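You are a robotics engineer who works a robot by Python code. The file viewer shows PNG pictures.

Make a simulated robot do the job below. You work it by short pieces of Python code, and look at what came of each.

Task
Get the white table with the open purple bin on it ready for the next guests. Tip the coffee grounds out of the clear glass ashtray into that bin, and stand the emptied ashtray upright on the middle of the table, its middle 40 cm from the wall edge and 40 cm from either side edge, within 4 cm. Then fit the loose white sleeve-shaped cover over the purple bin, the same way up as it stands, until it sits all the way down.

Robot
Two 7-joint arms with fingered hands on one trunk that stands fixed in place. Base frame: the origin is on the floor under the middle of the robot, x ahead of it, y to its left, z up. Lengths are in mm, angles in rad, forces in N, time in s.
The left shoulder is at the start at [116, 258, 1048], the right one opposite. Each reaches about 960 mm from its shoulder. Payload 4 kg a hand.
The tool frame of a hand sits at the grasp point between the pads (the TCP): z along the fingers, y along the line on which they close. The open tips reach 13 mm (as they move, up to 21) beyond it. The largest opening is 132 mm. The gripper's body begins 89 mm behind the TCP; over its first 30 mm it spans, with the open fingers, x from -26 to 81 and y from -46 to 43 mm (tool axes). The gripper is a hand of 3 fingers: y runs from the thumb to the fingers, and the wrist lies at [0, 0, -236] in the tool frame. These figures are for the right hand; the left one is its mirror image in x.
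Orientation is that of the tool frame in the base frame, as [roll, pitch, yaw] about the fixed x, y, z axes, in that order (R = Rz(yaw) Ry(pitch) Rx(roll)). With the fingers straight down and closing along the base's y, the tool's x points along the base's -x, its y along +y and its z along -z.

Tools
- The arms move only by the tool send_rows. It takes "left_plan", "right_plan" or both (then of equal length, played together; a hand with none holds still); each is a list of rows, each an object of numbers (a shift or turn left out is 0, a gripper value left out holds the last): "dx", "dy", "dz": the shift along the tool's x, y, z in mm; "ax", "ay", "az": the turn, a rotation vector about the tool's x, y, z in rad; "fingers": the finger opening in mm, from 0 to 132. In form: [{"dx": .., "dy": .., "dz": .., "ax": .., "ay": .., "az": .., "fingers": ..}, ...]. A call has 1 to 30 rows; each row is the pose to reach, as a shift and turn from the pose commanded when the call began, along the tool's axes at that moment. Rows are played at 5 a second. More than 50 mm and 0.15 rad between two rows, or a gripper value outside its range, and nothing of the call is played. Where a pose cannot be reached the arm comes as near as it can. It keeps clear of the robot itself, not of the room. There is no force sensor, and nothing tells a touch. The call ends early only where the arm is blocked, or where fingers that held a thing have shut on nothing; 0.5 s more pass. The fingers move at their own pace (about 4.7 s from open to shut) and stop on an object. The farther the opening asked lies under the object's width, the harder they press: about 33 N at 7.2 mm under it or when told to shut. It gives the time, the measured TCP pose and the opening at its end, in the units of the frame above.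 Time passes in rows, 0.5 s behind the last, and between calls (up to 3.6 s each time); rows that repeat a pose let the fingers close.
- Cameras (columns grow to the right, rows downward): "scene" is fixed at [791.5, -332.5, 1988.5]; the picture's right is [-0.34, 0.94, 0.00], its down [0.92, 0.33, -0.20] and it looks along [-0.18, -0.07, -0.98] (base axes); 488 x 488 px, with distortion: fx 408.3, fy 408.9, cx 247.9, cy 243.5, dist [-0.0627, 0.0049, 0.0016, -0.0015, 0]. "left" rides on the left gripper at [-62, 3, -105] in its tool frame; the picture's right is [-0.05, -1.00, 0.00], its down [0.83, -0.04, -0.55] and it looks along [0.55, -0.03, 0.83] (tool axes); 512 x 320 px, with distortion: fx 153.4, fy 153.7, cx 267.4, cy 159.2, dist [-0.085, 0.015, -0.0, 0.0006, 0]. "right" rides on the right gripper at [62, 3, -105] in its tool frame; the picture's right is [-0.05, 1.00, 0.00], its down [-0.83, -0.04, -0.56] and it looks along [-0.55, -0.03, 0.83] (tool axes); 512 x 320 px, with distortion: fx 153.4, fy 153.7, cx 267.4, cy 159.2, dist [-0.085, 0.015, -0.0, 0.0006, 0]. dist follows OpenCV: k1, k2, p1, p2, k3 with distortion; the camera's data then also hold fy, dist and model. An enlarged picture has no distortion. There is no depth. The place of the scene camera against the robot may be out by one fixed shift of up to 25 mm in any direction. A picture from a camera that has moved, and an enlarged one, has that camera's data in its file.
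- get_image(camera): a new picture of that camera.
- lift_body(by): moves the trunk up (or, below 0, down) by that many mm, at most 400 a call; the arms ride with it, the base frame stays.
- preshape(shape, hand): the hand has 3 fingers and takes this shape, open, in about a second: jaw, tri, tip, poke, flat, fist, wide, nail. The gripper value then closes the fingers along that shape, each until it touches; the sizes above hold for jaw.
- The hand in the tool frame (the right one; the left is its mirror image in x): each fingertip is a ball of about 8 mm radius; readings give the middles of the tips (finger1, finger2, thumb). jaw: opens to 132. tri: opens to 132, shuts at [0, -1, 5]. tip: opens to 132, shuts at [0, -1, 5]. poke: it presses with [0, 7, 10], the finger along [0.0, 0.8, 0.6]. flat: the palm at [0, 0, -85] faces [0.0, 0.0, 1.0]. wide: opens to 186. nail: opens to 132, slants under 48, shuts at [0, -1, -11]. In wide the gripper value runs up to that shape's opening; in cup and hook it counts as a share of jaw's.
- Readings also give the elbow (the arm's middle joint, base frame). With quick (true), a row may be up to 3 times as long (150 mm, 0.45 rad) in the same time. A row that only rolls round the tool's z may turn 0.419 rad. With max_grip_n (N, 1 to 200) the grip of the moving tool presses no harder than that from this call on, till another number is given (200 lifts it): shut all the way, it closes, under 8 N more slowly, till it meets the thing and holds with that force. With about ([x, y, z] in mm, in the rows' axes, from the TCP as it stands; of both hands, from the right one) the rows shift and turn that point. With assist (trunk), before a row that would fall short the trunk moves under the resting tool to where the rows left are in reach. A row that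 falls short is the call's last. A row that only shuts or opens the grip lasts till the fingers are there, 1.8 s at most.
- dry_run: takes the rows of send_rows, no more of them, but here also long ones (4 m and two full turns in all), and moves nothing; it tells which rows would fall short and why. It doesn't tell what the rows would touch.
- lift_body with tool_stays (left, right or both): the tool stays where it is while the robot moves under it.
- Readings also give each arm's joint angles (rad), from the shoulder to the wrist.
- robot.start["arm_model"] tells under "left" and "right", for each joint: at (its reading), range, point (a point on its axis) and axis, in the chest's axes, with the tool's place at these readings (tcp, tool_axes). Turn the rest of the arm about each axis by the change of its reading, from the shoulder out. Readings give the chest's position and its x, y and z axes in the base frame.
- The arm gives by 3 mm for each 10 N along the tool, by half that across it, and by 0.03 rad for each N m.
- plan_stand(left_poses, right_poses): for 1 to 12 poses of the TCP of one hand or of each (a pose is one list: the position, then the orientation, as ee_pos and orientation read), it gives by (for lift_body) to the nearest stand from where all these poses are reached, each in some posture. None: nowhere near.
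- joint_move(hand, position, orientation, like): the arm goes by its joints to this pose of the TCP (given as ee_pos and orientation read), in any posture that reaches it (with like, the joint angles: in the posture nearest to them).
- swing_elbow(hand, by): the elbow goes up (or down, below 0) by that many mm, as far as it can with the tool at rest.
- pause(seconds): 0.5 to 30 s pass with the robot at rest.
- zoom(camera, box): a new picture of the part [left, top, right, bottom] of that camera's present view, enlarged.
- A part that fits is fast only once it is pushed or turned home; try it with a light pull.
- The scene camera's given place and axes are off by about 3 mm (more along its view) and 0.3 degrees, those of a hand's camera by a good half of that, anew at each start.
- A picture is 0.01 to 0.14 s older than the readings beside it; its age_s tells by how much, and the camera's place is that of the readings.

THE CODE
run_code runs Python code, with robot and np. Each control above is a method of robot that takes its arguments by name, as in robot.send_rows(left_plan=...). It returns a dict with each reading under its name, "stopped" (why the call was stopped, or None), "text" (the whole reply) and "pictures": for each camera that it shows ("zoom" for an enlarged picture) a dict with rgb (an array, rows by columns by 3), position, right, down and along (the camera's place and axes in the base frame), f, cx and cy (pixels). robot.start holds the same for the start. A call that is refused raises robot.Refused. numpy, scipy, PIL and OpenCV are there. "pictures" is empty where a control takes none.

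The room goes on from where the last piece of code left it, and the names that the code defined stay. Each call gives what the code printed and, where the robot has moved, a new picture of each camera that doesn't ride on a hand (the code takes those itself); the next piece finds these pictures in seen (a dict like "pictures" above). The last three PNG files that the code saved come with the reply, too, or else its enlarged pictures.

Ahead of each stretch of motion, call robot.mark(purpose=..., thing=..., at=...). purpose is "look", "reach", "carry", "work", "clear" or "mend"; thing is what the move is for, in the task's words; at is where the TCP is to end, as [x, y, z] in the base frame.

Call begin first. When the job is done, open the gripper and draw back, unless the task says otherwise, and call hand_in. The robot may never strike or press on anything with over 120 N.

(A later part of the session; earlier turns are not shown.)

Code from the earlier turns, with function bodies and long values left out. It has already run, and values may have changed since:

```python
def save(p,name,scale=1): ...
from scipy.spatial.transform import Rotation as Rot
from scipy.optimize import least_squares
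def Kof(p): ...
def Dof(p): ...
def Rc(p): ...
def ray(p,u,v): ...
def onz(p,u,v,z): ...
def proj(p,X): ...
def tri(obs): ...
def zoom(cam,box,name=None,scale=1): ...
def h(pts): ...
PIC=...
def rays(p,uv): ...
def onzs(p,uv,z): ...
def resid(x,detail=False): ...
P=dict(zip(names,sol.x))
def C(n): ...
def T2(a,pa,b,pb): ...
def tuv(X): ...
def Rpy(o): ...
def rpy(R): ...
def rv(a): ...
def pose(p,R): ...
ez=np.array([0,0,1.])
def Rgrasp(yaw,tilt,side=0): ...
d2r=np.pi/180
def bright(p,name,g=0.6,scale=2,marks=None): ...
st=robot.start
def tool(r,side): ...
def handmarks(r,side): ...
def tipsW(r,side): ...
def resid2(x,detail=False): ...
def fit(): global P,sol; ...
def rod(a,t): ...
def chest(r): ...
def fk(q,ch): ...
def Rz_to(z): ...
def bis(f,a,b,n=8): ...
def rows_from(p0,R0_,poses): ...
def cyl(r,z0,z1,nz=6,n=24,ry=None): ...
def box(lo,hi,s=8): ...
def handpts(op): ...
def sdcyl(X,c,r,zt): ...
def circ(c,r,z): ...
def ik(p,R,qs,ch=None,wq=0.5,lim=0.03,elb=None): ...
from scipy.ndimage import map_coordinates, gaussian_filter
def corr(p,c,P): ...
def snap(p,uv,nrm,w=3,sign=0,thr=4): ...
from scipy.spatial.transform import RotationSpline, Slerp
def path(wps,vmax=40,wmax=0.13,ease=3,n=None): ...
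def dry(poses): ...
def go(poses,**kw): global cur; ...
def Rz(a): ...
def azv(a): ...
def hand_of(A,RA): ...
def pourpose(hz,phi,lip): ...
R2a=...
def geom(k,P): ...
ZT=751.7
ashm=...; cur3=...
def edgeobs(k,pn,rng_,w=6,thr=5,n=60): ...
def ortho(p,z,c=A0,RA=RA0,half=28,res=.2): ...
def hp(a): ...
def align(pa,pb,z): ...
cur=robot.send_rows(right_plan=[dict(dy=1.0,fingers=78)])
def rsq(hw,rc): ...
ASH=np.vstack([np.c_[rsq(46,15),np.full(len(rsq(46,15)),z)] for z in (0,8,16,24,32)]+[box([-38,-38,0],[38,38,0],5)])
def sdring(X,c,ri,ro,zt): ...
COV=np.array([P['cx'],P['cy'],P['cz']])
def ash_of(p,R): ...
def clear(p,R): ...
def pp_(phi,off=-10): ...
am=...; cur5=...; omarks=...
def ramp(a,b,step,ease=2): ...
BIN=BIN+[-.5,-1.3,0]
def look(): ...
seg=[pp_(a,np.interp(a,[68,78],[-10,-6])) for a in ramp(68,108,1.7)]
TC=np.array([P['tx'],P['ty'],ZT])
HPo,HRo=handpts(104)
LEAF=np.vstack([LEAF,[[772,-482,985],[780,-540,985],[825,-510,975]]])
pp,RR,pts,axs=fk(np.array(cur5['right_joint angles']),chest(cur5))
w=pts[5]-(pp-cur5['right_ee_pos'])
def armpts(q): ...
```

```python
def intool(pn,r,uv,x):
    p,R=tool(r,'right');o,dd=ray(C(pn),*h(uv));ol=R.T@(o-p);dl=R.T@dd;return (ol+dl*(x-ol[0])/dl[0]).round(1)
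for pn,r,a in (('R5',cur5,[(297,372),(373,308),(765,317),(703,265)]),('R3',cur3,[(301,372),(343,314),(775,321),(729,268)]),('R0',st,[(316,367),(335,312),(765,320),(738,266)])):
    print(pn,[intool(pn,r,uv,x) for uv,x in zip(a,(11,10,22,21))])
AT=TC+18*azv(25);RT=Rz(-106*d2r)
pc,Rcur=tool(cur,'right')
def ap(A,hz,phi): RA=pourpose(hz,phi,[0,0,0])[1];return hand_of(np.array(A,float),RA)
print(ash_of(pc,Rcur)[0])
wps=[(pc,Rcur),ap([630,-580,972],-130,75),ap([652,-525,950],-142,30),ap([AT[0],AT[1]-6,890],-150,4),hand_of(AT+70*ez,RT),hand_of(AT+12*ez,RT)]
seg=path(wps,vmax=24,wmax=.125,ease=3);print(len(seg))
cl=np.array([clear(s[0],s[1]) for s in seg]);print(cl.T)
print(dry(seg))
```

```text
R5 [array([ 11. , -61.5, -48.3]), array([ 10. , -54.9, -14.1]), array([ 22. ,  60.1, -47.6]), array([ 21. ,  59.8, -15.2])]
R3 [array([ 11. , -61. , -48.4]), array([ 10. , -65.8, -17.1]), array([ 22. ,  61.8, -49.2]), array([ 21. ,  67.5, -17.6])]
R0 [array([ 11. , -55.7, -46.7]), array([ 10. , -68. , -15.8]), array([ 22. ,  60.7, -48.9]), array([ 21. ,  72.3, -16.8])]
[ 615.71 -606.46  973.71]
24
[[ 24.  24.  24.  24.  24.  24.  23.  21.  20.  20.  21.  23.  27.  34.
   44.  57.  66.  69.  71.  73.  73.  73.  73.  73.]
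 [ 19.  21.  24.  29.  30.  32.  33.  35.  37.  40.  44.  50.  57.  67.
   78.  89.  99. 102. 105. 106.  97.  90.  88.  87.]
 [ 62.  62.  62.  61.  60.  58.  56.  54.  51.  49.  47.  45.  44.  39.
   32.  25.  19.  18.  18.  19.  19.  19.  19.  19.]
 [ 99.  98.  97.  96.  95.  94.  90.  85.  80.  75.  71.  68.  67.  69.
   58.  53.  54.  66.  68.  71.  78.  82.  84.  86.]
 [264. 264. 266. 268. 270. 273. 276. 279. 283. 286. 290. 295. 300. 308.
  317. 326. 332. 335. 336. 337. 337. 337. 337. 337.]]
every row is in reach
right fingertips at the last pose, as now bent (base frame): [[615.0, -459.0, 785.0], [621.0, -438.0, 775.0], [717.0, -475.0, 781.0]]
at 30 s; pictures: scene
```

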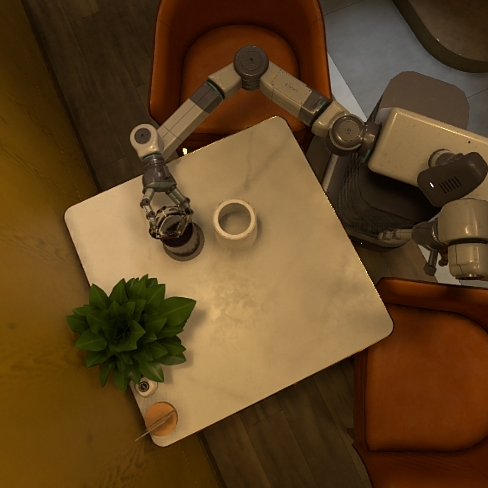

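```python
def handpts(op):
    L=[(box([-18,-36,-130],[18,36,-95]),10),(cyl(33,-160,-130),0),(cyl(47,-280,-170,12),0),(box([28,-12,-125],[81,16,-95]),0),(box([-45,-7,-135],[-26,7,-103],5),0)]
    ty=op/2+9
    for x,s in ((12,1),(-12,1),(0,-1)):
        k=np.array([[x,s*32,-84],[x,s*61.5,-48],[x,s*(ty*.55+32),-16],[x,s*ty,5]])
        L.append((np.vstack([np.linspace(k[i],k[i+1],5) for i in range(2)]),11));L.append((np.linspace(k[2],k[3],4),8))
    return np.vstack([a for a,r in L]),np.concatenate([[r]*len(a) for a,r in L])
HP,HR=handpts(84);HPo,HRo=handpts(102)
AT=TC+19*azv(20);RT=Rz(-110*d2r)
wps=[(pc,Rcur),ap([630,-580,974],-130,75),ap([655,-525,955],-144,30),ap([AT[0]+2,AT[1]-6,890],-154,4),hand_of(AT+70*ez,RT),hand_of(AT+14*ez,RT)]
seg=path(wps,vmax=24,wmax=.12,ease=3);print(len(seg))
cl=np.array([clear(s[0],s[1]) for s in seg]);print(cl.min(0))
p,R=hand_of(AT,RT);print((sdcyl(p+HPo@R.T,COV,65,COV[2])-HRo).min())
q=np.array(cur['right_joint angles']);ac=[]
for p,R in seg:
    q,e=ik(p,R,q,lim=.1);X=armpts(q);ac.append([sdcyl(X,COV,65,COV[2]).min()-45,sdcyl(X,BIN,51,BIN[2]).min()-45])
print(np.min(ac,0))
t=dry(seg);print(t)
if t.startswith('every') and cl.min()>11 and np.min(ac)>30:
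    robot.mark(purpose='carry',thing='emptied ashtray',at=[float(x) for x in hand_of(AT,RT)[0]])
    go(seg);cur6=cur
    R6=robot.get_image(camera='right')['pictures']['right'];PIC['R6']=(R6,'r');bright(C('R6'),'a.png',.8,marks=omarks()+am())
    R6d=zoom('right',[185,60,345,220]);PIC['R6d']=(R6d,'r');bright(C('R6d'),'b.png',.8,marks=am())
    S6=zoom('scene',[130,170,290,330]);PIC['S6']=(S6,'s');bright(C('S6'),'c.png',.8,marks=omarks()+am())
```

```text
25
[ 23.  14.  17.  39. 264.]
14.032870055707662
[107.37 143.81]
every row is in reach
right fingertips at the last pose, as now bent (base frame): [[617.0, -457.0, 787.0], [625.0, -436.0, 777.0], [718.0, -479.0, 783.0]]
clock: 35.2
right_ee_pos: [666.6, -460.8, 786.9]
right_orientation: [-3.14, -0.416, -1.904]
right_opening: 81.4
right_shape: jaw
right_fingertips: [[12.0, 49.8, 5.1], [-12.0, 49.6, 4.8], [-0.1, -52.6, 4.3]]
right_joint angles: [-0.087, 2.361, 0.44, 1.463, -1.255, 1.571, 0.607]
right_elbow: [345.5, -490.5, 1096.4]
right joints allow a turn about the tool's z of: [2.443, -3.491]
trunk travel left (down, up): [0.0, 461.0]
chest position: [147.4, -1.7, 928.6]
chest axes: [[0.8551, 0.0009, -0.5185], [0.0, 1.0, 0.0018], [0.5185, -0.0015, 0.8551]]
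stopped None
err [-1.2  -1.97  0.  ] [-3.13  0.13  7.4 ]
at 35 s; pictures: scene, a.png, b.png, c.png
```

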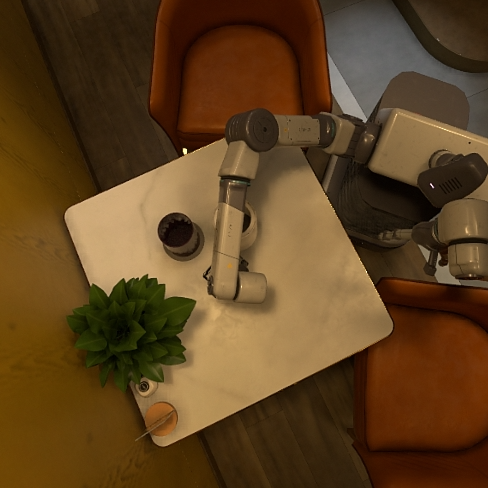

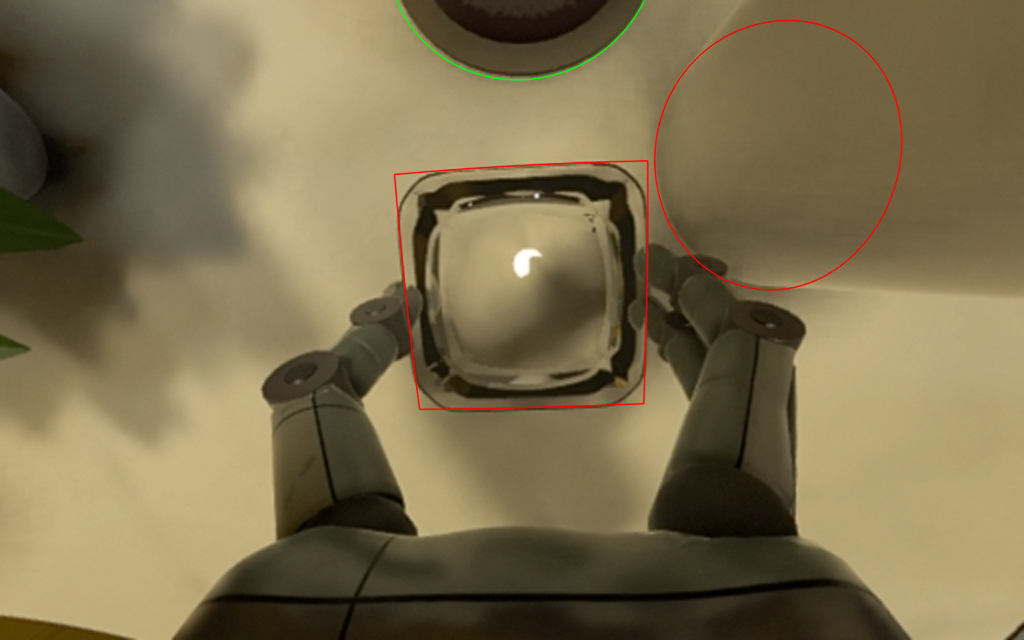

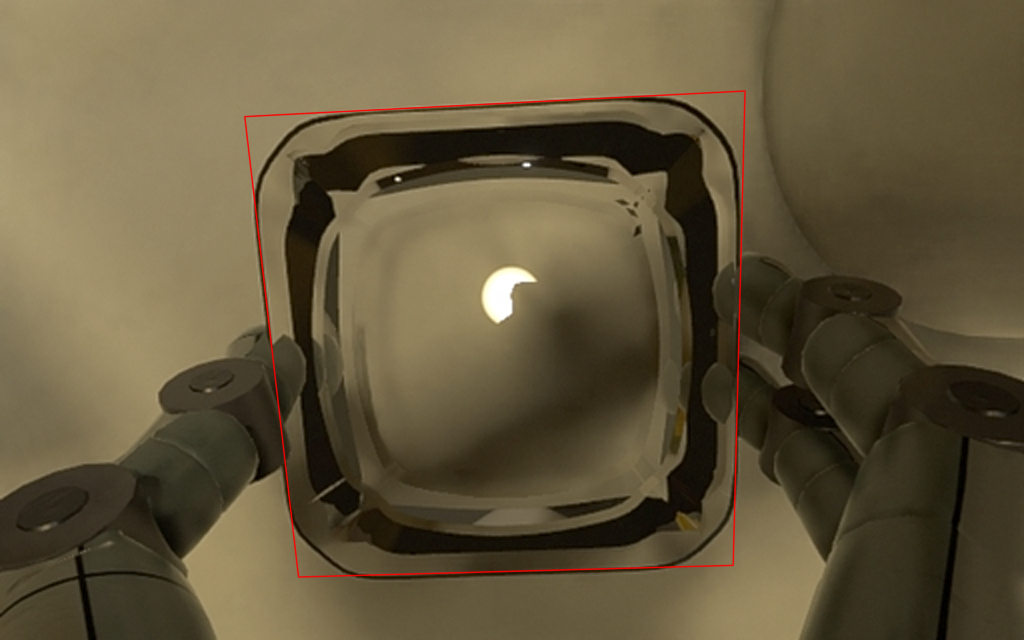

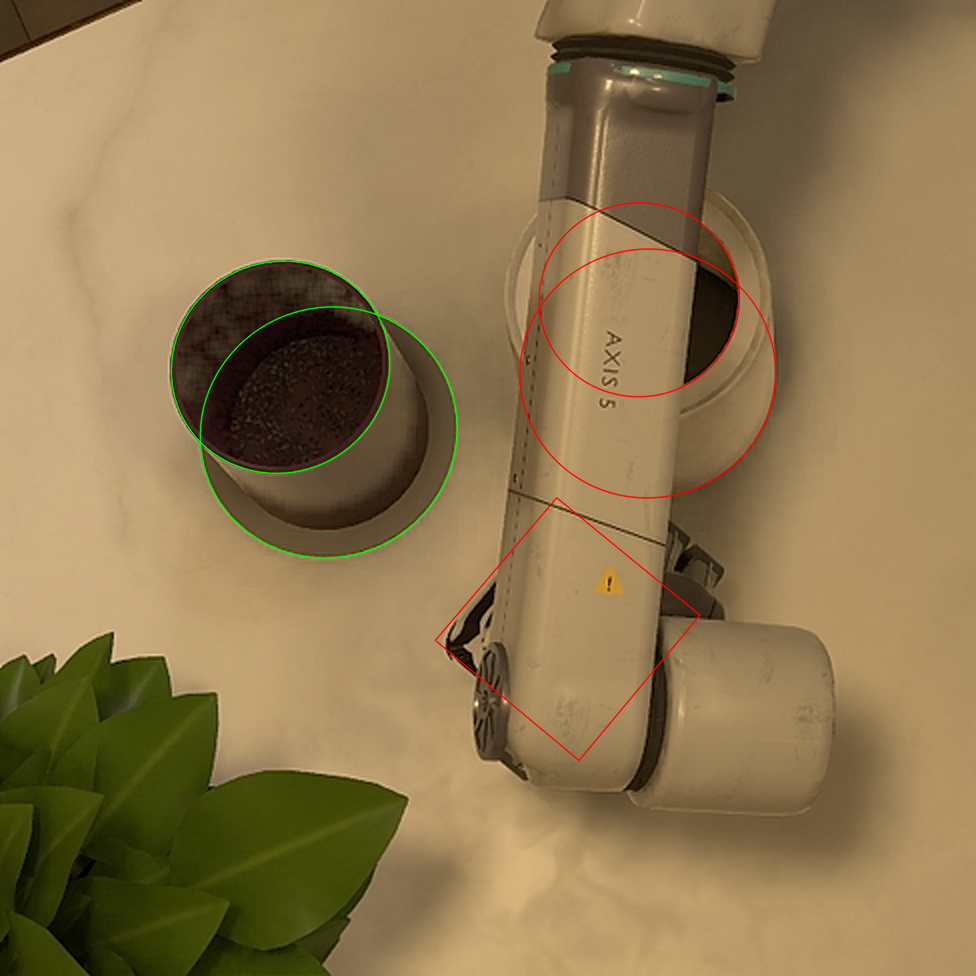

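```python
bright(zoom('right',[268,88,324,130]),'a.png',.7)
bright(zoom('scene',[145,200,215,270]),'b.png',.55)
g=R2a['rgb'].astype(float).mean(2)[85:255,162:325];from scipy.ndimage import label
print(label(g<gaussian_filter(g,6)*.8)[1])
```

```text
348
at 35 s; pictures: a.png, b.png
```

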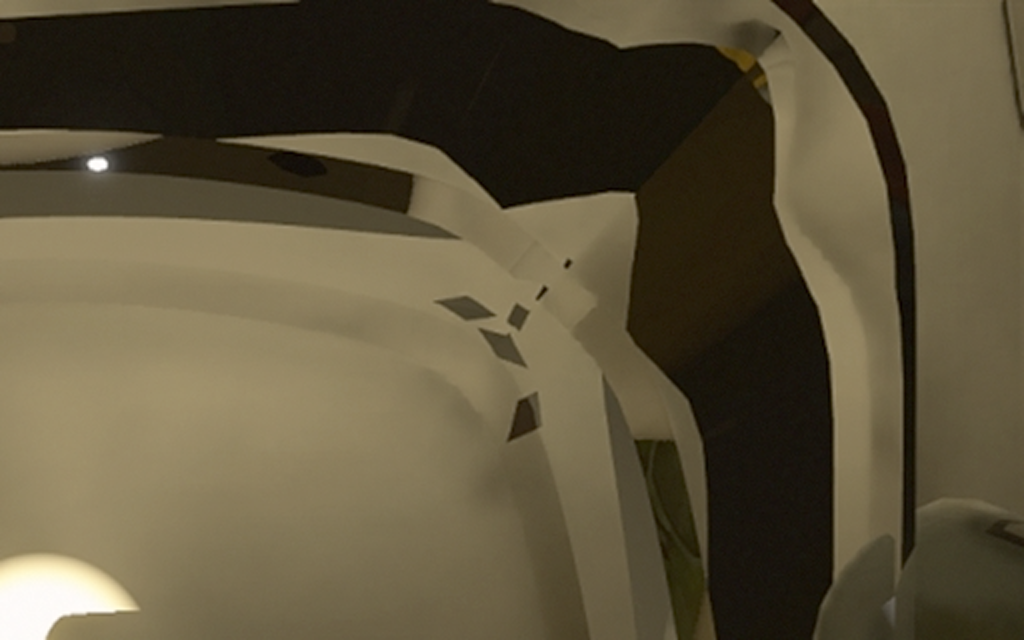

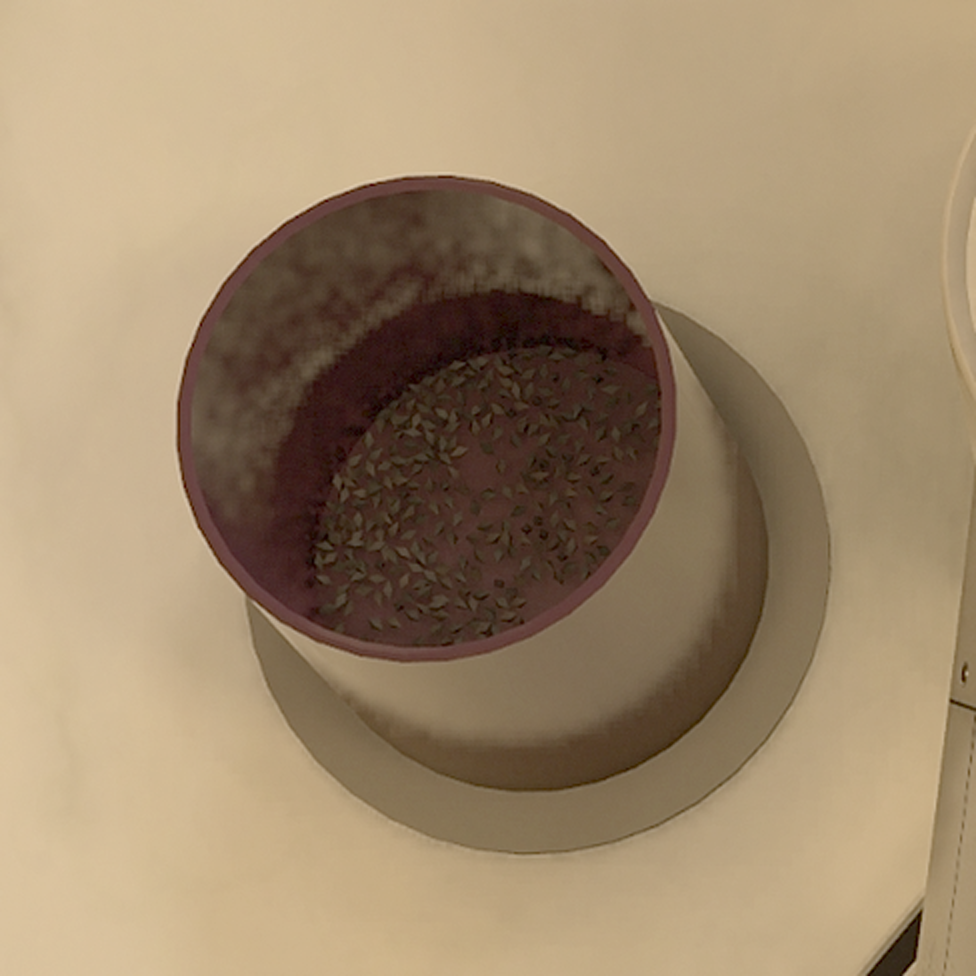

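```python
pc,Rcur=tool(cur,'right');pt,Rt=hand_of(AT-1.3*ez,RT)
seg=path([(pc,Rcur),(pt,Rt)],vmax=6,ease=1);seg=seg+[(pt,Rt,102.)];print(len(seg))
robot.mark(purpose='carry',thing='emptied ashtray',at=[float(x) for x in pt])
go(seg);cur7=cur
R7=robot.get_image(camera='right')['pictures']['right'];PIC['R7']=(R7,'r');bright(C('R7'),'a.png',.8,marks=omarks()+am())
R7d=zoom('right',[185,60,345,220]);PIC['R7d']=(R7d,'r');bright(C('R7d'),'b.png',.8,marks=am())
cv=(P['cx'],P['cy'])
bright(C('LZ1'),'c.png',.8,scale=3,marks=[(circ(cv,r,P['cz']-d),c,True) for r,d,c in((56,0,(255,0,0)),(61.3,7,(0,255,0)))])
```

```text
5
clock: 37.5
right_ee_pos: [669.8, -458.8, 771.0]
right_orientation: [3.14, -0.415, -1.911]
right_opening: 102.2
right_shape: jaw
right_fingertips: [[11.8, 58.7, 4.6], [-11.6, 59.5, 5.3], [-0.3, -60.9, 4.5]]
right_joint angles: [-0.115, 2.365, 0.436, 1.464, -1.253, 1.545, 0.627]
right_elbow: [350.3, -486.4, 1090.5]
right joints allow a turn about the tool's z of: [2.443, -3.665]
trunk travel left (down, up): [0.0, 461.0]
chest position: [147.1, -1.5, 928.7]
chest axes: [[0.8553, 0.0008, -0.5182], [0.0, 1.0, 0.0016], [0.5182, -0.0014, 0.8553]]
stopped None
err [ 2.    0.03 -0.6 ] [-1.22  2.55 -0.88]
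at 37 s; pictures: scene, a.png, b.png, c.png
```

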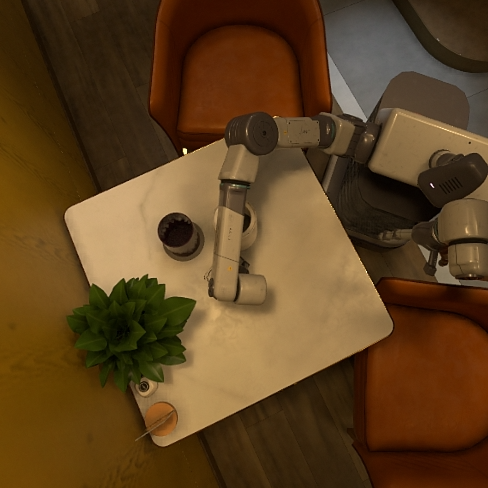

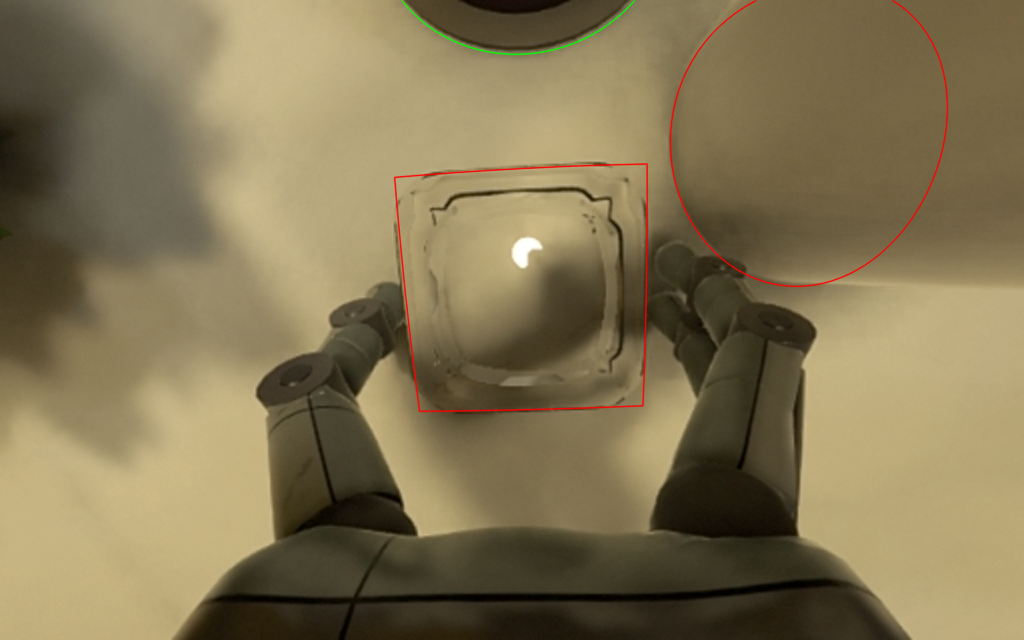

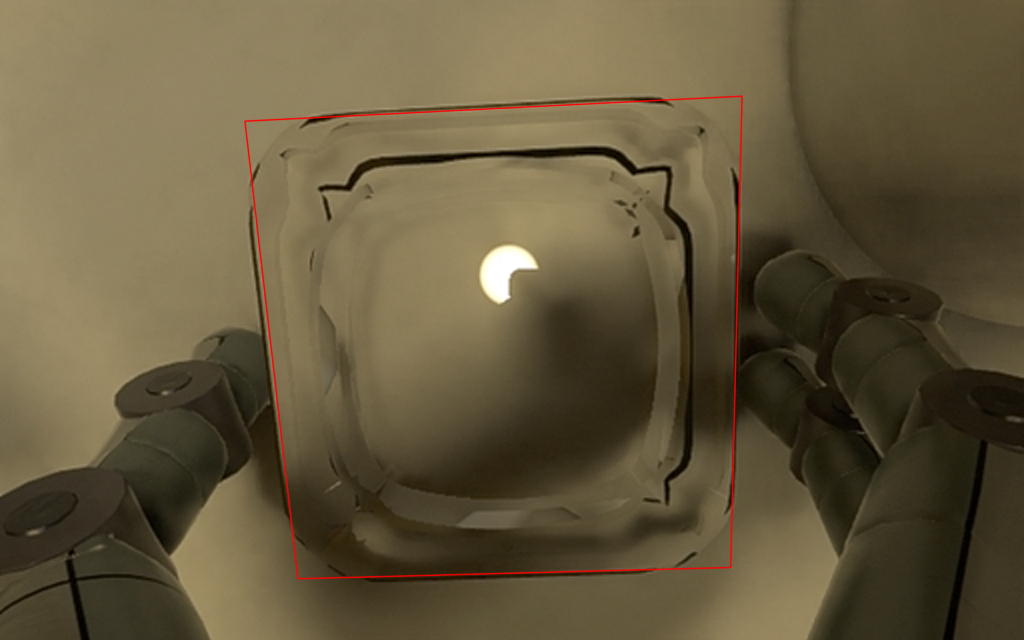

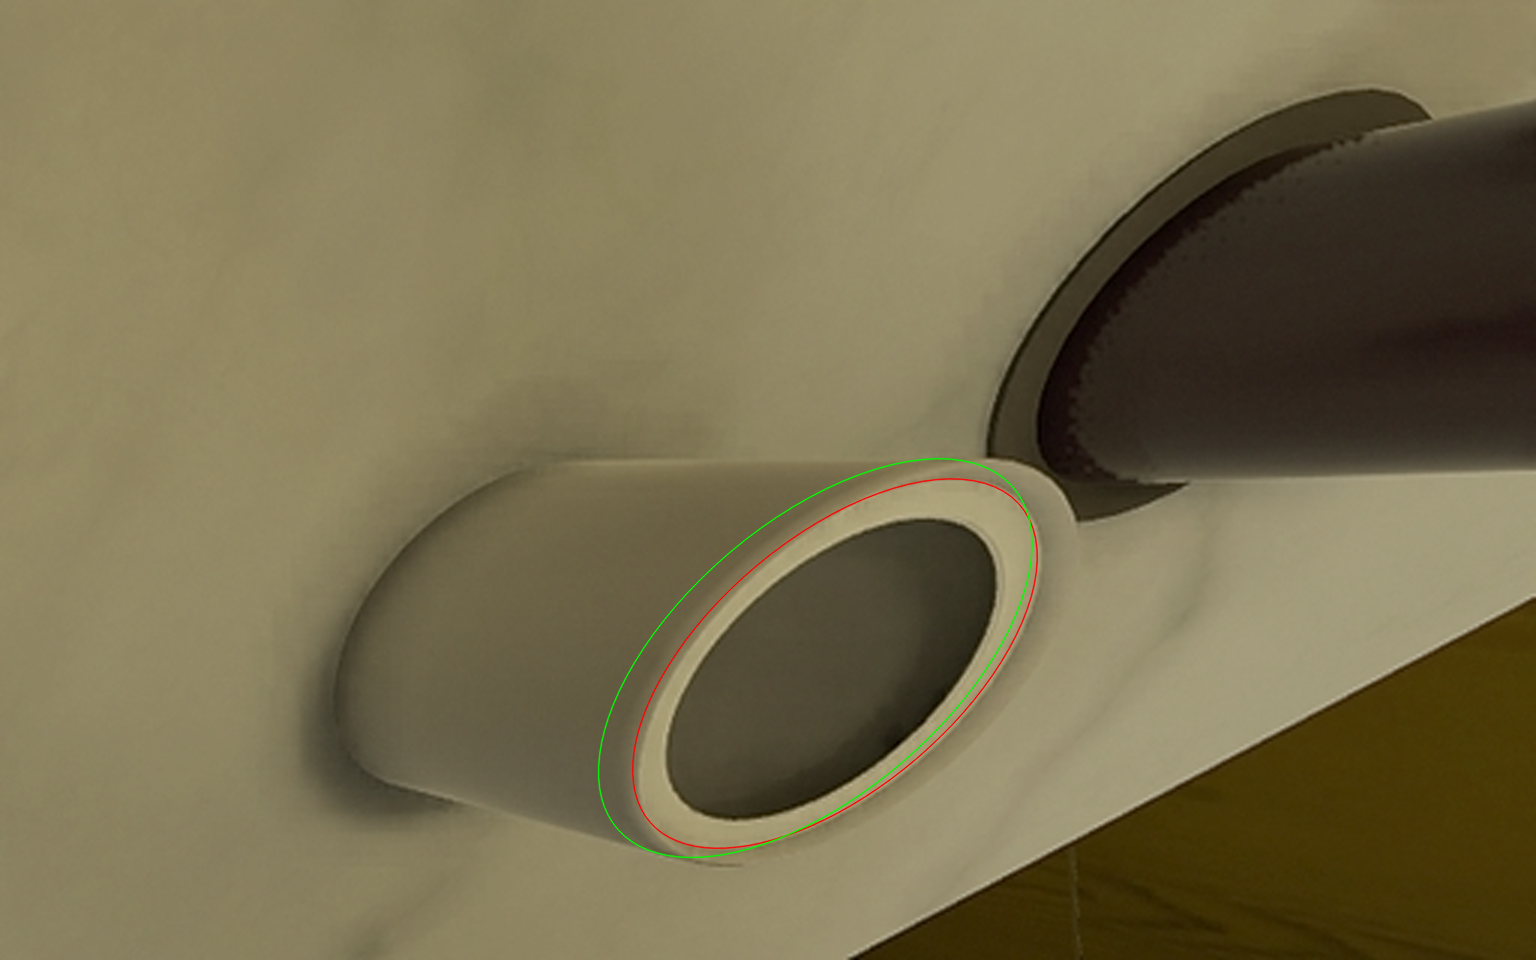

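```python
for z in (900,902,904,906):
    X=onzs(C('LZ1'),(np.array([(1078,540),(1050,480),(1040,680),(900,815)])+.5)/3-.5,z);Y=onzs(C('R1a'),h([(500,607),(640,568),(380,570)]),z);W=onzs(C('SC'),h([(483,150),(212,410)]),z)
    print(z,[np.hypot(*(Q[:,:2]-cv).T).round(1) for Q in (X,Y,W)])
COV=np.array([P['cx'],P['cy'],903.])
pc,Rcur=tool(cur,'right');CH=chest(cur)
def covpose(xy,ztip,yaw,tilt):
    R=Rgrasp(yaw*d2r,tilt*d2r);return np.array([xy[0],xy[1],ztip])-R@[0,-.3,4.7],R
for yaw in (-110,-90,-70,-50):
    for tilt in (12,18):
        seq=[(pc+160*ez,Rcur),covpose(COV,940,yaw,tilt),covpose(COV,888,yaw,tilt),covpose(COV,1052,yaw,tilt),covpose(BIN,1052,yaw,tilt),covpose(BIN,888,yaw,tilt)]
        q=np.array(cur['right_joint angles']);qs=[]
        for p,R in seq: q,e=ik(p,R,q,lim=.1);qs.append(q)
        print(yaw,tilt,np.max(qs,0),np.min(qs,0),dry(seq).split('\n')[0])
```

```text
900 [array([64.1, 62.4, 70.7, 71.1]), array([62.9, 63.2, 63.2]), array([61.6, 61.7])]
902 [array([62.2, 61.3, 68.1, 68.8]), array([61.5, 61.9, 62.1]), array([60.9, 61.5])]
904 [array([60.3, 60.3, 65.4, 66.5]), array([60.1, 60.6, 61. ]), array([60.3, 61.3])]
906 [array([58.4, 59.3, 62.8, 64.3]), array([58.7, 59.4, 59.9]), array([59.6, 61.2])]
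-110 12 [ 0.64  2.47  0.49  1.78 -0.9   1.91  0.58] [ 0.01  2.01 -0.02  0.79 -1.26  1.59 -0.15] every row is in reach
-110 18 [ 0.63  2.47  0.49  1.8  -0.98  1.91  0.6 ] [ 0.01  2.09  0.06  0.84 -1.27  1.62 -0.12] every row is in reach
-90 12 [ 0.69  2.46  0.49  1.83 -0.99  1.91  0.43] [ 0.01  1.93  0.03  0.88 -1.34  1.58 -0.44] every row is in reach
-90 18 [ 0.67  2.46  0.49  1.87 -1.07  1.91  0.43] [ 0.01  1.98  0.05  0.97 -1.38  1.56 -0.39] every row is in reach
-70 12 [ 0.78  2.46  0.49  1.87 -1.05  1.91  0.43] [ 0.01  1.82  0.07  0.93 -1.41  1.58 -0.74] every row is in reach
-70 18 [ 0.78  2.46  0.49  1.93 -1.15  1.91  0.43] [ 0.01  1.83  0.1   1.05 -1.48  1.57 -0.67] every row is in reach
-50 12 [ 0.96  2.46  0.49  1.89 -1.09  1.91  0.43] [ 0.01  1.74  0.07  0.96 -1.45  1.59 -1.06] every row is in reach
-50 18 [ 1.09  2.46  0.49  1.97 -1.18  1.91  0.43] [ 0.01  1.76 -0.04  1.09 -1.51  1.56 -0.99] every row is in reach
at 37 s; pictures: scene
```

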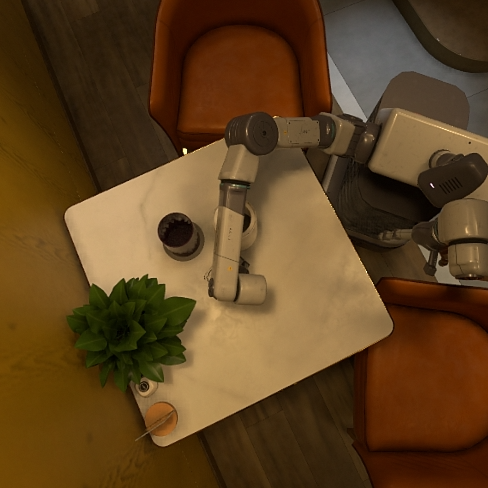

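```python
COV[2]=906;YAW,TILT=-95,17
pc,Rcur=tool(cur,'right')
pre=covpose(COV,930,YAW,TILT);Rm=Slerp([0,1],Rot.from_matrix([Rcur,pre[1]]))
wps=[(pc,Rcur),(pc+[0,0,40],Rcur),(pc+[2,0,130],Rcur),(np.array([630,-464,946.]),Rm(.3).as_matrix()),(np.array([560,-472,948.]),Rm(.8).as_matrix()),pre]
seg=path(wps,vmax=26,wmax=.12,ease=3)
seg=[(p,R,132. if p[2]>880 else 102.) for p,R in seg];print(len(seg))
cl=[]
for p,R,o in seg:
    a,b=handpts(o);cl.append(round((sdcyl(p+a@R.T,COV,64,COV[2])-b).min()))
print(cl);t=dry(seg);print(t)
if t.startswith('every') and min(cl)>=10:
    robot.mark(purpose='reach',thing='white sleeve-shaped cover',at=[float(x) for x in covpose(COV,890,YAW,TILT)[0]])
    go(seg);cur8=cur
    R8=robot.get_image(camera='right')['pictures']['right'];PIC['R8']=(R8,'r');bright(C('R8'),'a.png',.8,marks=omarks()+ashm(AT,RT,45.7,31.3)[1:])
    R8d=zoom('right',[170,40,360,230]);PIC['R8d']=(R8d,'r');bright(C('R8d'),'b.png',.8,marks=omarks()+[(circ(COV,60.7,905),(0,0,255),True)])
    S8=zoom('scene',[130,170,290,330]);PIC['S8']=(S8,'s');bright(C('S8'),'c.png',.8,marks=omarks()+ashm(AT,RT,45.7,31.3)[1:]+[([TC],(255,255,0),None)])
```

```text
15
[17, 17, 17, 17, 18, 9, 7, 15, 23, 25, 25, 26, 21, 16, 16]
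every row is in reach
right fingertips at the last pose, as now bent (base frame): [[461.0, -483.0, 933.0], [463.0, -460.0, 926.0], [582.0, -482.0, 931.0]]
at 37 s; pictures: scene
```

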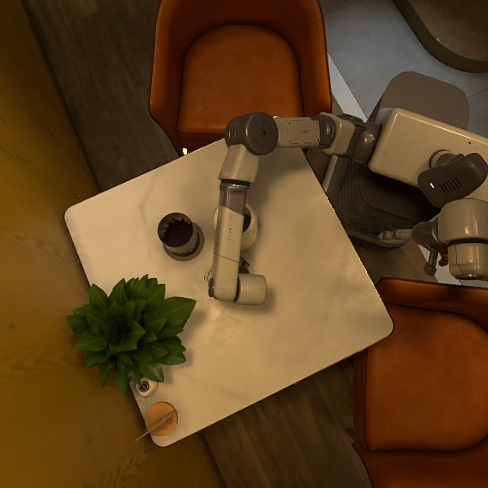

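```python
wps=[(pc,Rcur),(pc+[0,0,40],Rcur),(pc+[2,0,140],Rcur),(np.array([635,-464,955.]),Rm(.3).as_matrix()),(np.array([560,-472,955.]),Rm(.8).as_matrix()),pre]
seg=path(wps,vmax=22,wmax=.12,ease=3)
seg=[(p,R,132. if p[2]>915 else 102.) for p,R in seg];print(len(seg))
cl=[]
for p,R,o in seg:
    a,b=handpts(o);cl.append(round((sdcyl(p+a@R.T,COV,64,COV[2])-b).min()))
print(cl);t=dry(seg);print(t)
if t.startswith('every') and min(cl)>=10:
    robot.mark(purpose='reach',thing='white sleeve-shaped cover',at=[float(x) for x in covpose(COV,890,YAW,TILT)[0]])
    go(seg);cur8=cur
    R8=robot.get_image(camera='right')['pictures']['right'];PIC['R8']=(R8,'r');bright(C('R8'),'a.png',.8,marks=omarks()+ashm(AT,RT,45.7,31.3)[1:])
    R8d=zoom('right',[170,40,360,230]);PIC['R8d']=(R8d,'r');bright(C('R8d'),'b.png',.8,marks=omarks()+[(circ(COV,60.7,905),(0,0,255),True)])
    S8=zoom('scene',[130,170,290,330]);PIC['S8']=(S8,'s');bright(C('S8'),'c.png',.8,marks=omarks()+ashm(AT,RT,45.7,31.3)[1:]+[([TC],(255,255,0),None)])
```

```text
18
[17, 17, 17, 17, 17, 18, 19, 21, 18, 26, 32, 32, 33, 33, 30, 22, 17, 16]
every row is in reach
right fingertips at the last pose, as now bent (base frame): [[461.0, -483.0, 933.0], [463.0, -460.0, 926.0], [582.0, -482.0, 931.0]]
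clock: 41.4
right_ee_pos: [520.6, -474.8, 934.4]
right_orientation: [-3.14, -0.299, -1.663]
right_opening: 132.0
right_shape: jaw
right_fingertips: [[13.2, 74.6, 5.3], [-12.4, 74.7, 4.9], [0.2, -75.5, 4.8]]
right_joint angles: [0.726, 2.215, 0.099, 1.792, -1.169, 1.78, 0.281]
right_elbow: [168.8, -528.3, 1115.4]
right joints allow a turn about the tool's z of: [2.793, -3.316]
trunk travel left (down, up): [0.0, 461.0]
chest position: [148.6, -2.4, 927.7]
chest axes: [[0.855, 0.001, -0.5187], [0.0, 1.0, 0.0019], [0.5187, -0.0016, 0.8549]]
stopped None
err [-1.52  0.9  -0.09] [-2.42 -1.31 -4.47]
at 41 s; pictures: scene, a.png, b.png, c.png
```

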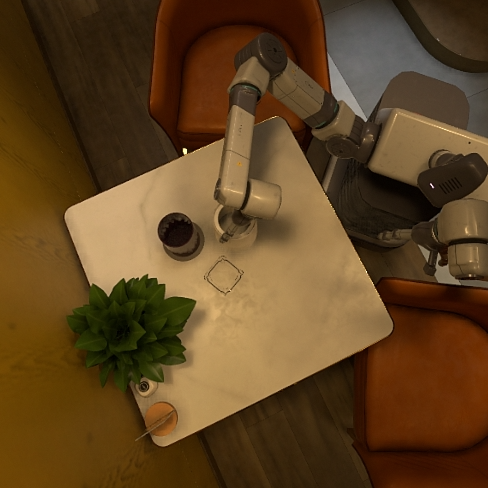

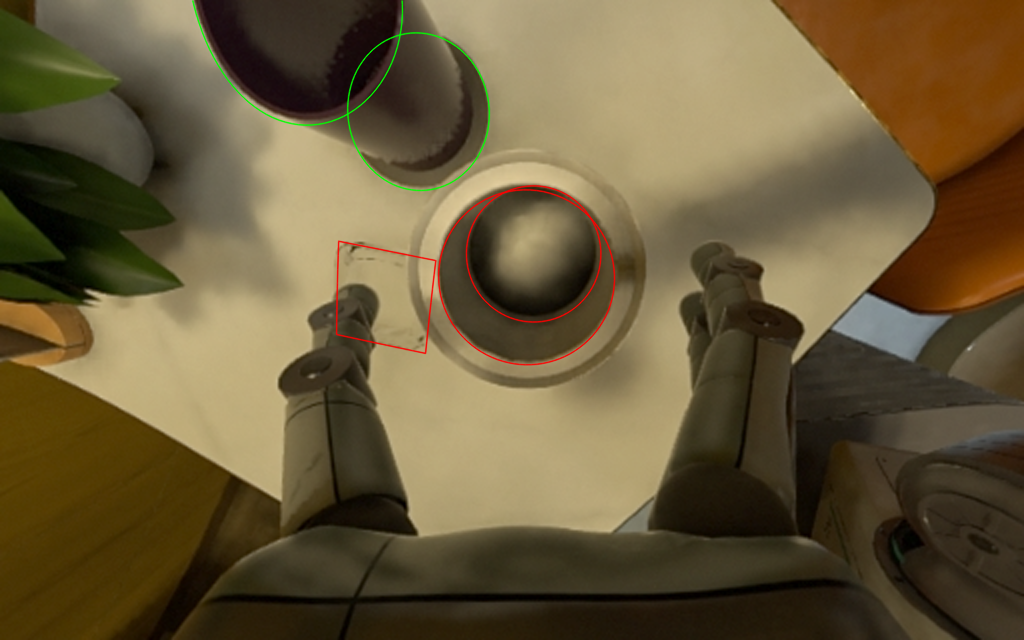

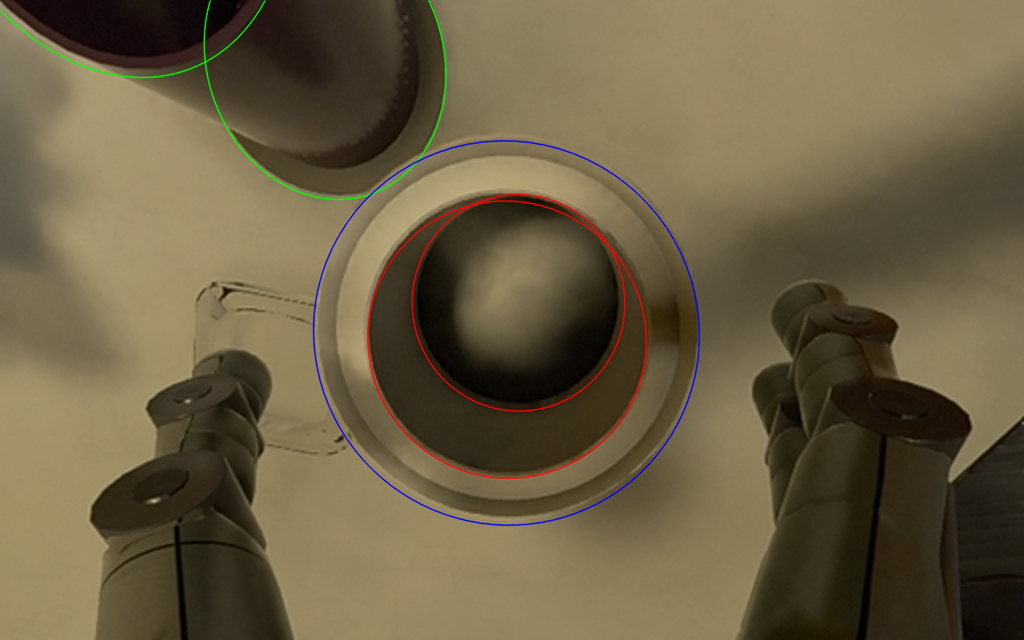

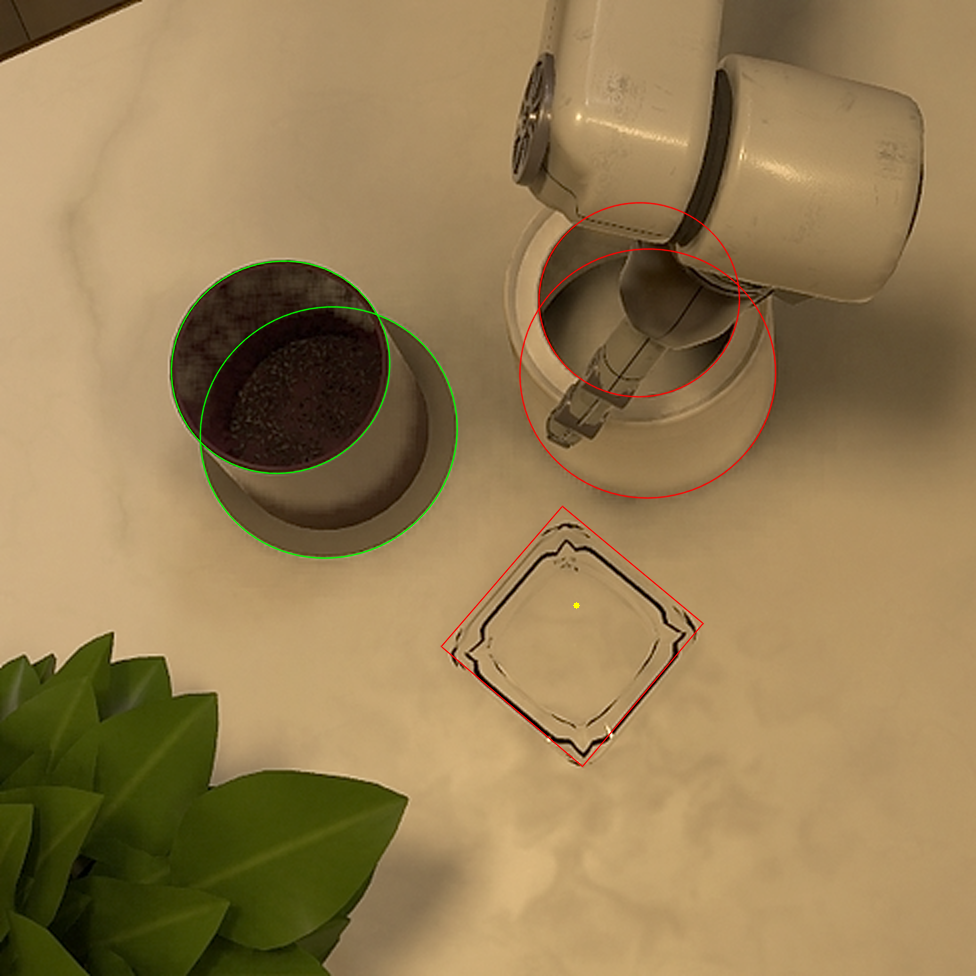

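```python
def fitcirc(p,c,r,z,sign,w=5,ang=(0,360),thr=3,free='xyr',n=120):
    c=np.array(c[:2],float)
    for it in range(2):
        t=np.linspace(*ang,n)*d2r;e=np.c_[np.cos(t),np.sin(t),0*t];X=np.r_[c,z]+r*e
        uv=proj(p,X);nr=proj(p,X+e)-uv;nr/=np.linalg.norm(nr,axis=1)[:,None];s=snap(p,uv,nr,w if it==0 else 2,sign,thr)
        if free=='xyr': W=onzs(p,s,z);o=least_squares(lambda x:np.hypot(*(W[:,:2]-x[:2]).T)-x[2],np.r_[c,r],loss='cauchy',f_scale=.4);c,r=o.x[:2],o.x[2]
        elif free=='xy': W=onzs(p,s,z);o=least_squares(lambda x:np.hypot(*(W[:,:2]-x[:2]).T)-r,c,loss='cauchy',f_scale=.4);c=o.x
        else: o=least_squares(lambda x:np.hypot(*(onzs(p,s,x[2])[:,:2]-x[:2]).T)-r,np.r_[c,z],loss='cauchy',f_scale=.4);c,z=o.x[:2],o.x[2]
    return np.r_[c,z],round(r,2),len(s),round(float(np.median(np.abs(o.fun))),2)
f1=fitcirc(C('R8d'),COV,P['cri'],P['cz'],1);f2=fitcirc(C('R8d'),COV+[0,-2,0],62.5,ZT,1,ang=(-20,200),thr=1.5);print(f1,f2)
print(fitcirc(C('R8d'),BIN,P['bpr'],ZT+1,1,ang=(110,220),free='xy'))
cxy=f1[0][:2]
if np.linalg.norm(cxy-COV[:2])<4:
    pc,Rcur=tool(cur,'right');tg=covpose(cxy,889.5,YAW,TILT)
    seg=path([(pc,Rcur),tg],vmax=11,ease=2)+[(tg[0],tg[1],108.)];print(len(seg))
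    go(seg);cur9=cur
    R9d=zoom('right',[150,40,380,260]);PIC['R9d']=(R9d,'r');bright(C('R9d'),'b.png',.8,marks=omarks()+handmarks(cur,'right')[:1])
    S9=zoom('scene',[190,175,280,265]);PIC['S9']=(S9,'s');bright(C('S9'),'c.png',.8,marks=omarks())
    L9=zoom('left',[400,20,512,200]);bright(L9,'a.png',.8)
```

```text
(array([ 521.52, -478.86,  897.87]), np.float64(46.17), 115, 0.19) (array([ 522.43, -479.07,  751.7 ]), np.float64(62.48), 120, 0.1)
(array([ 607.45, -621.14,  752.7 ]), np.float64(65.87), 74, 0.09)
7
clock: 44.0
right_ee_pos: [522.0, -476.8, 895.5]
right_orientation: [-3.133, -0.295, -1.657]
right_opening: 119.9
right_shape: jaw
right_fingertips: [[12.7, 64.3, 6.8], [-11.7, 66.6, 7.8], [-0.6, -65.4, 5.3]]
right_joint angles: [0.738, 2.162, 0.042, 1.861, -1.223, 1.721, 0.316]
right_elbow: [172.1, -537.0, 1099.5]
right joints allow a turn about the tool's z of: [2.793, -3.316]
trunk travel left (down, up): [0.0, 461.0]
chest position: [148.4, -2.1, 927.8]
chest axes: [[0.8551, 0.0009, -0.5185], [-0.0001, 1.0, 0.0015], [0.5185, -0.0013, 0.8551]]
stopped None
err [0.66 0.66 1.51] [ 0.99 -8.34  3.57]
at 44 s; pictures: scene, b.png, c.png, a.png
```

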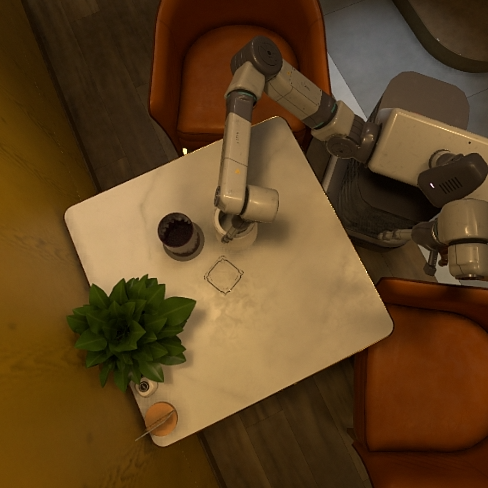

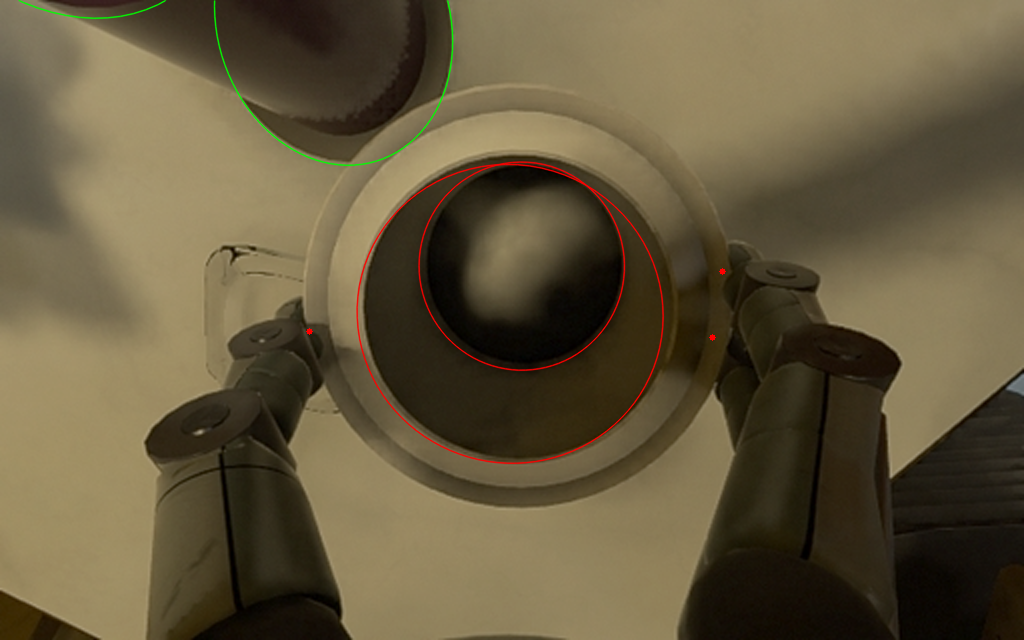

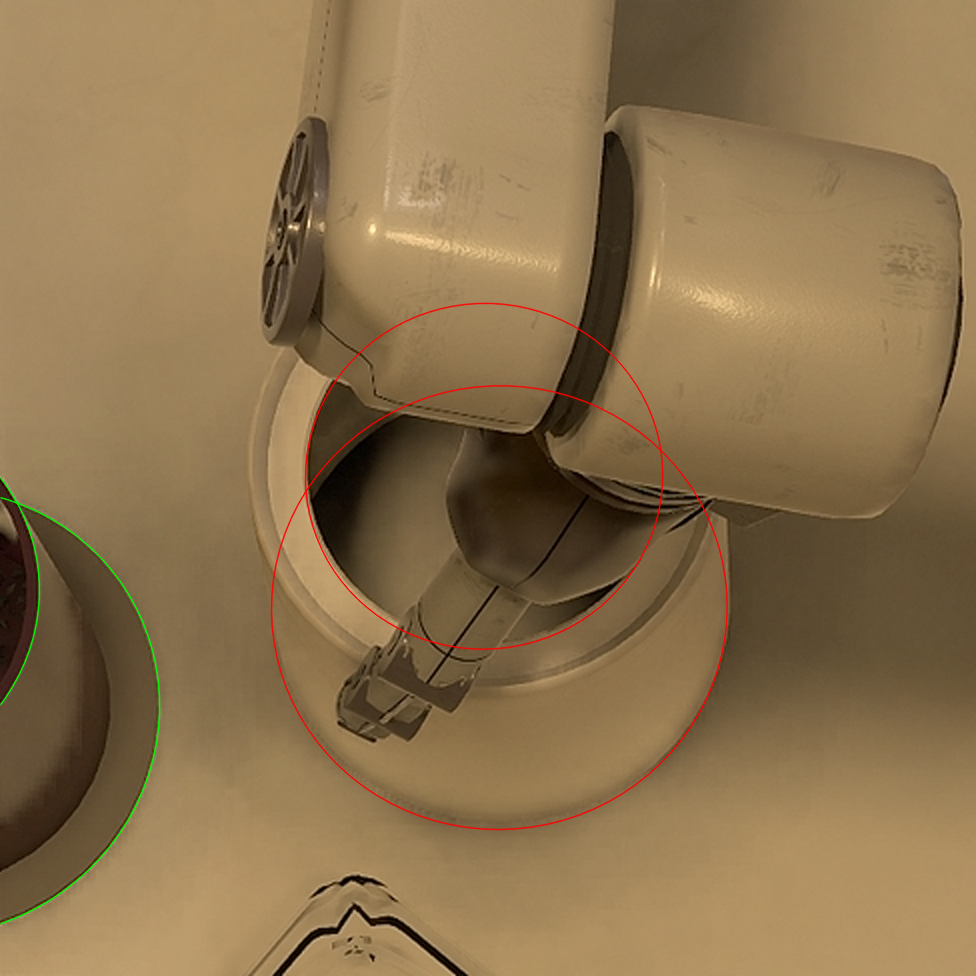

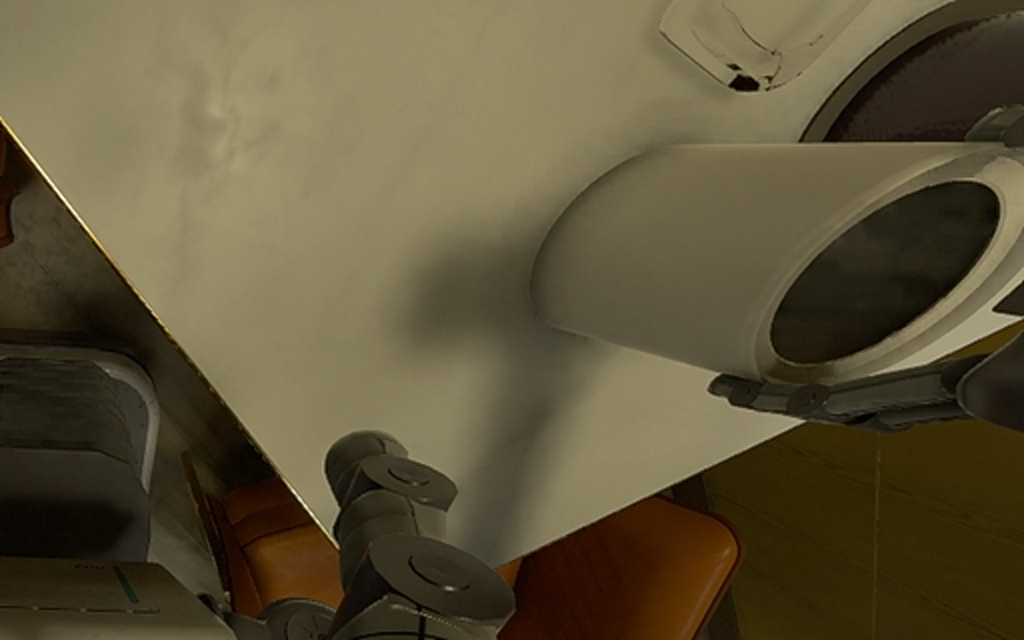

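```python
g1=fitcirc(C('R9d'),cxy,P['cri'],P['cz'],1,ang=(-30,130));g2=fitcirc(C('R9d'),cxy,62.5,ZT,1,ang=(-20,200),thr=1.0);print(g1,g2)
pc,Rcur=tool(cur,'right');CB=np.r_[g2[0][:2],ZT];CBt=Rcur.T@(CB-pc);CUt=Rcur.T@ez;Rc9=Rcur.copy()
d=np.r_[np.array([607.5,-621.1])-CB[:2],0]
wps=[(pc,Rcur),(pc+60*ez,Rcur),(pc+.08*d+145*ez,Rcur),(pc+.3*d+172*ez,Rcur),(pc+.7*d+175*ez,Rcur),(pc+d+162*ez,Rcur)]
seg=path(wps,vmax=20,ease=4);print(len(seg))
ring=circ((0,0),66,0);cl=[round(sdcyl(ring+p+Rcur@CBt,BIN,50,BIN[2]).min()) for p,R in seg];print(cl)
t=dry(seg);print(t)
if t.startswith('every') and min(cl)>14:
    robot.mark(purpose='carry',thing='white sleeve-shaped cover',at=[float(x) for x in pc+d])
    go(seg);cur10=cur
    R10d=zoom('right',[150,40,380,260]);PIC['R10d']=(R10d,'r');bright(C('R10d'),'b.png',.7,marks=omarks()[2:])
    R10e=zoom('right',[210,80,330,180]);PIC['R10e']=(R10e,'r');bright(C('R10e'),'a.png',.7)
    S10=zoom('scene',[110,140,270,300]);PIC['S10']=(S10,'s');bright(C('S10'),'c.png',.8,marks=omarks()[2:])
```

```text
(array([ 519.67, -478.66,  897.87]), np.float64(46.19), 97, 0.03) (array([ 520.43, -478.51,  751.7 ]), np.float64(62.69), 120, 0.06)
20
[51, 51, 51, 51, 51, 50, 49, 45, 41, 34, 27, 28, 29, 30, 30, 29, 26, 22, 23, 23]
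every row is in reach
right fingertips at the last pose, as now bent (base frame): [[544.0, -628.0, 1052.0], [545.0, -605.0, 1045.0], [674.0, -628.0, 1050.0]]
clock: 48.3
right_ee_pos: [608.9, -621.5, 1056.0]
right_orientation: [-3.139, -0.293, -1.654]
right_opening: 118.6
right_shape: jaw
right_fingertips: [[12.7, 64.3, 6.8], [-11.7, 66.6, 7.8], [0.4, -65.1, 4.7]]
right_joint angles: [0.311, 2.405, 0.202, 0.923, -1.124, 1.852, -0.323]
right_elbow: [264.4, -479.3, 1151.8]
right joints allow a turn about the tool's z of: [3.316, -2.618]
trunk travel left (down, up): [0.0, 461.0]
chest position: [149.0, -2.7, 927.6]
chest axes: [[0.8547, 0.0011, -0.5191], [0.0, 1.0, 0.0021], [0.5191, -0.0018, 0.8547]]
stopped None
err [-0.17 -2.11 -1.5 ] [2.48 5.55 1.26]
at 48 s; pictures: scene, b.png, a.png, c.png
```

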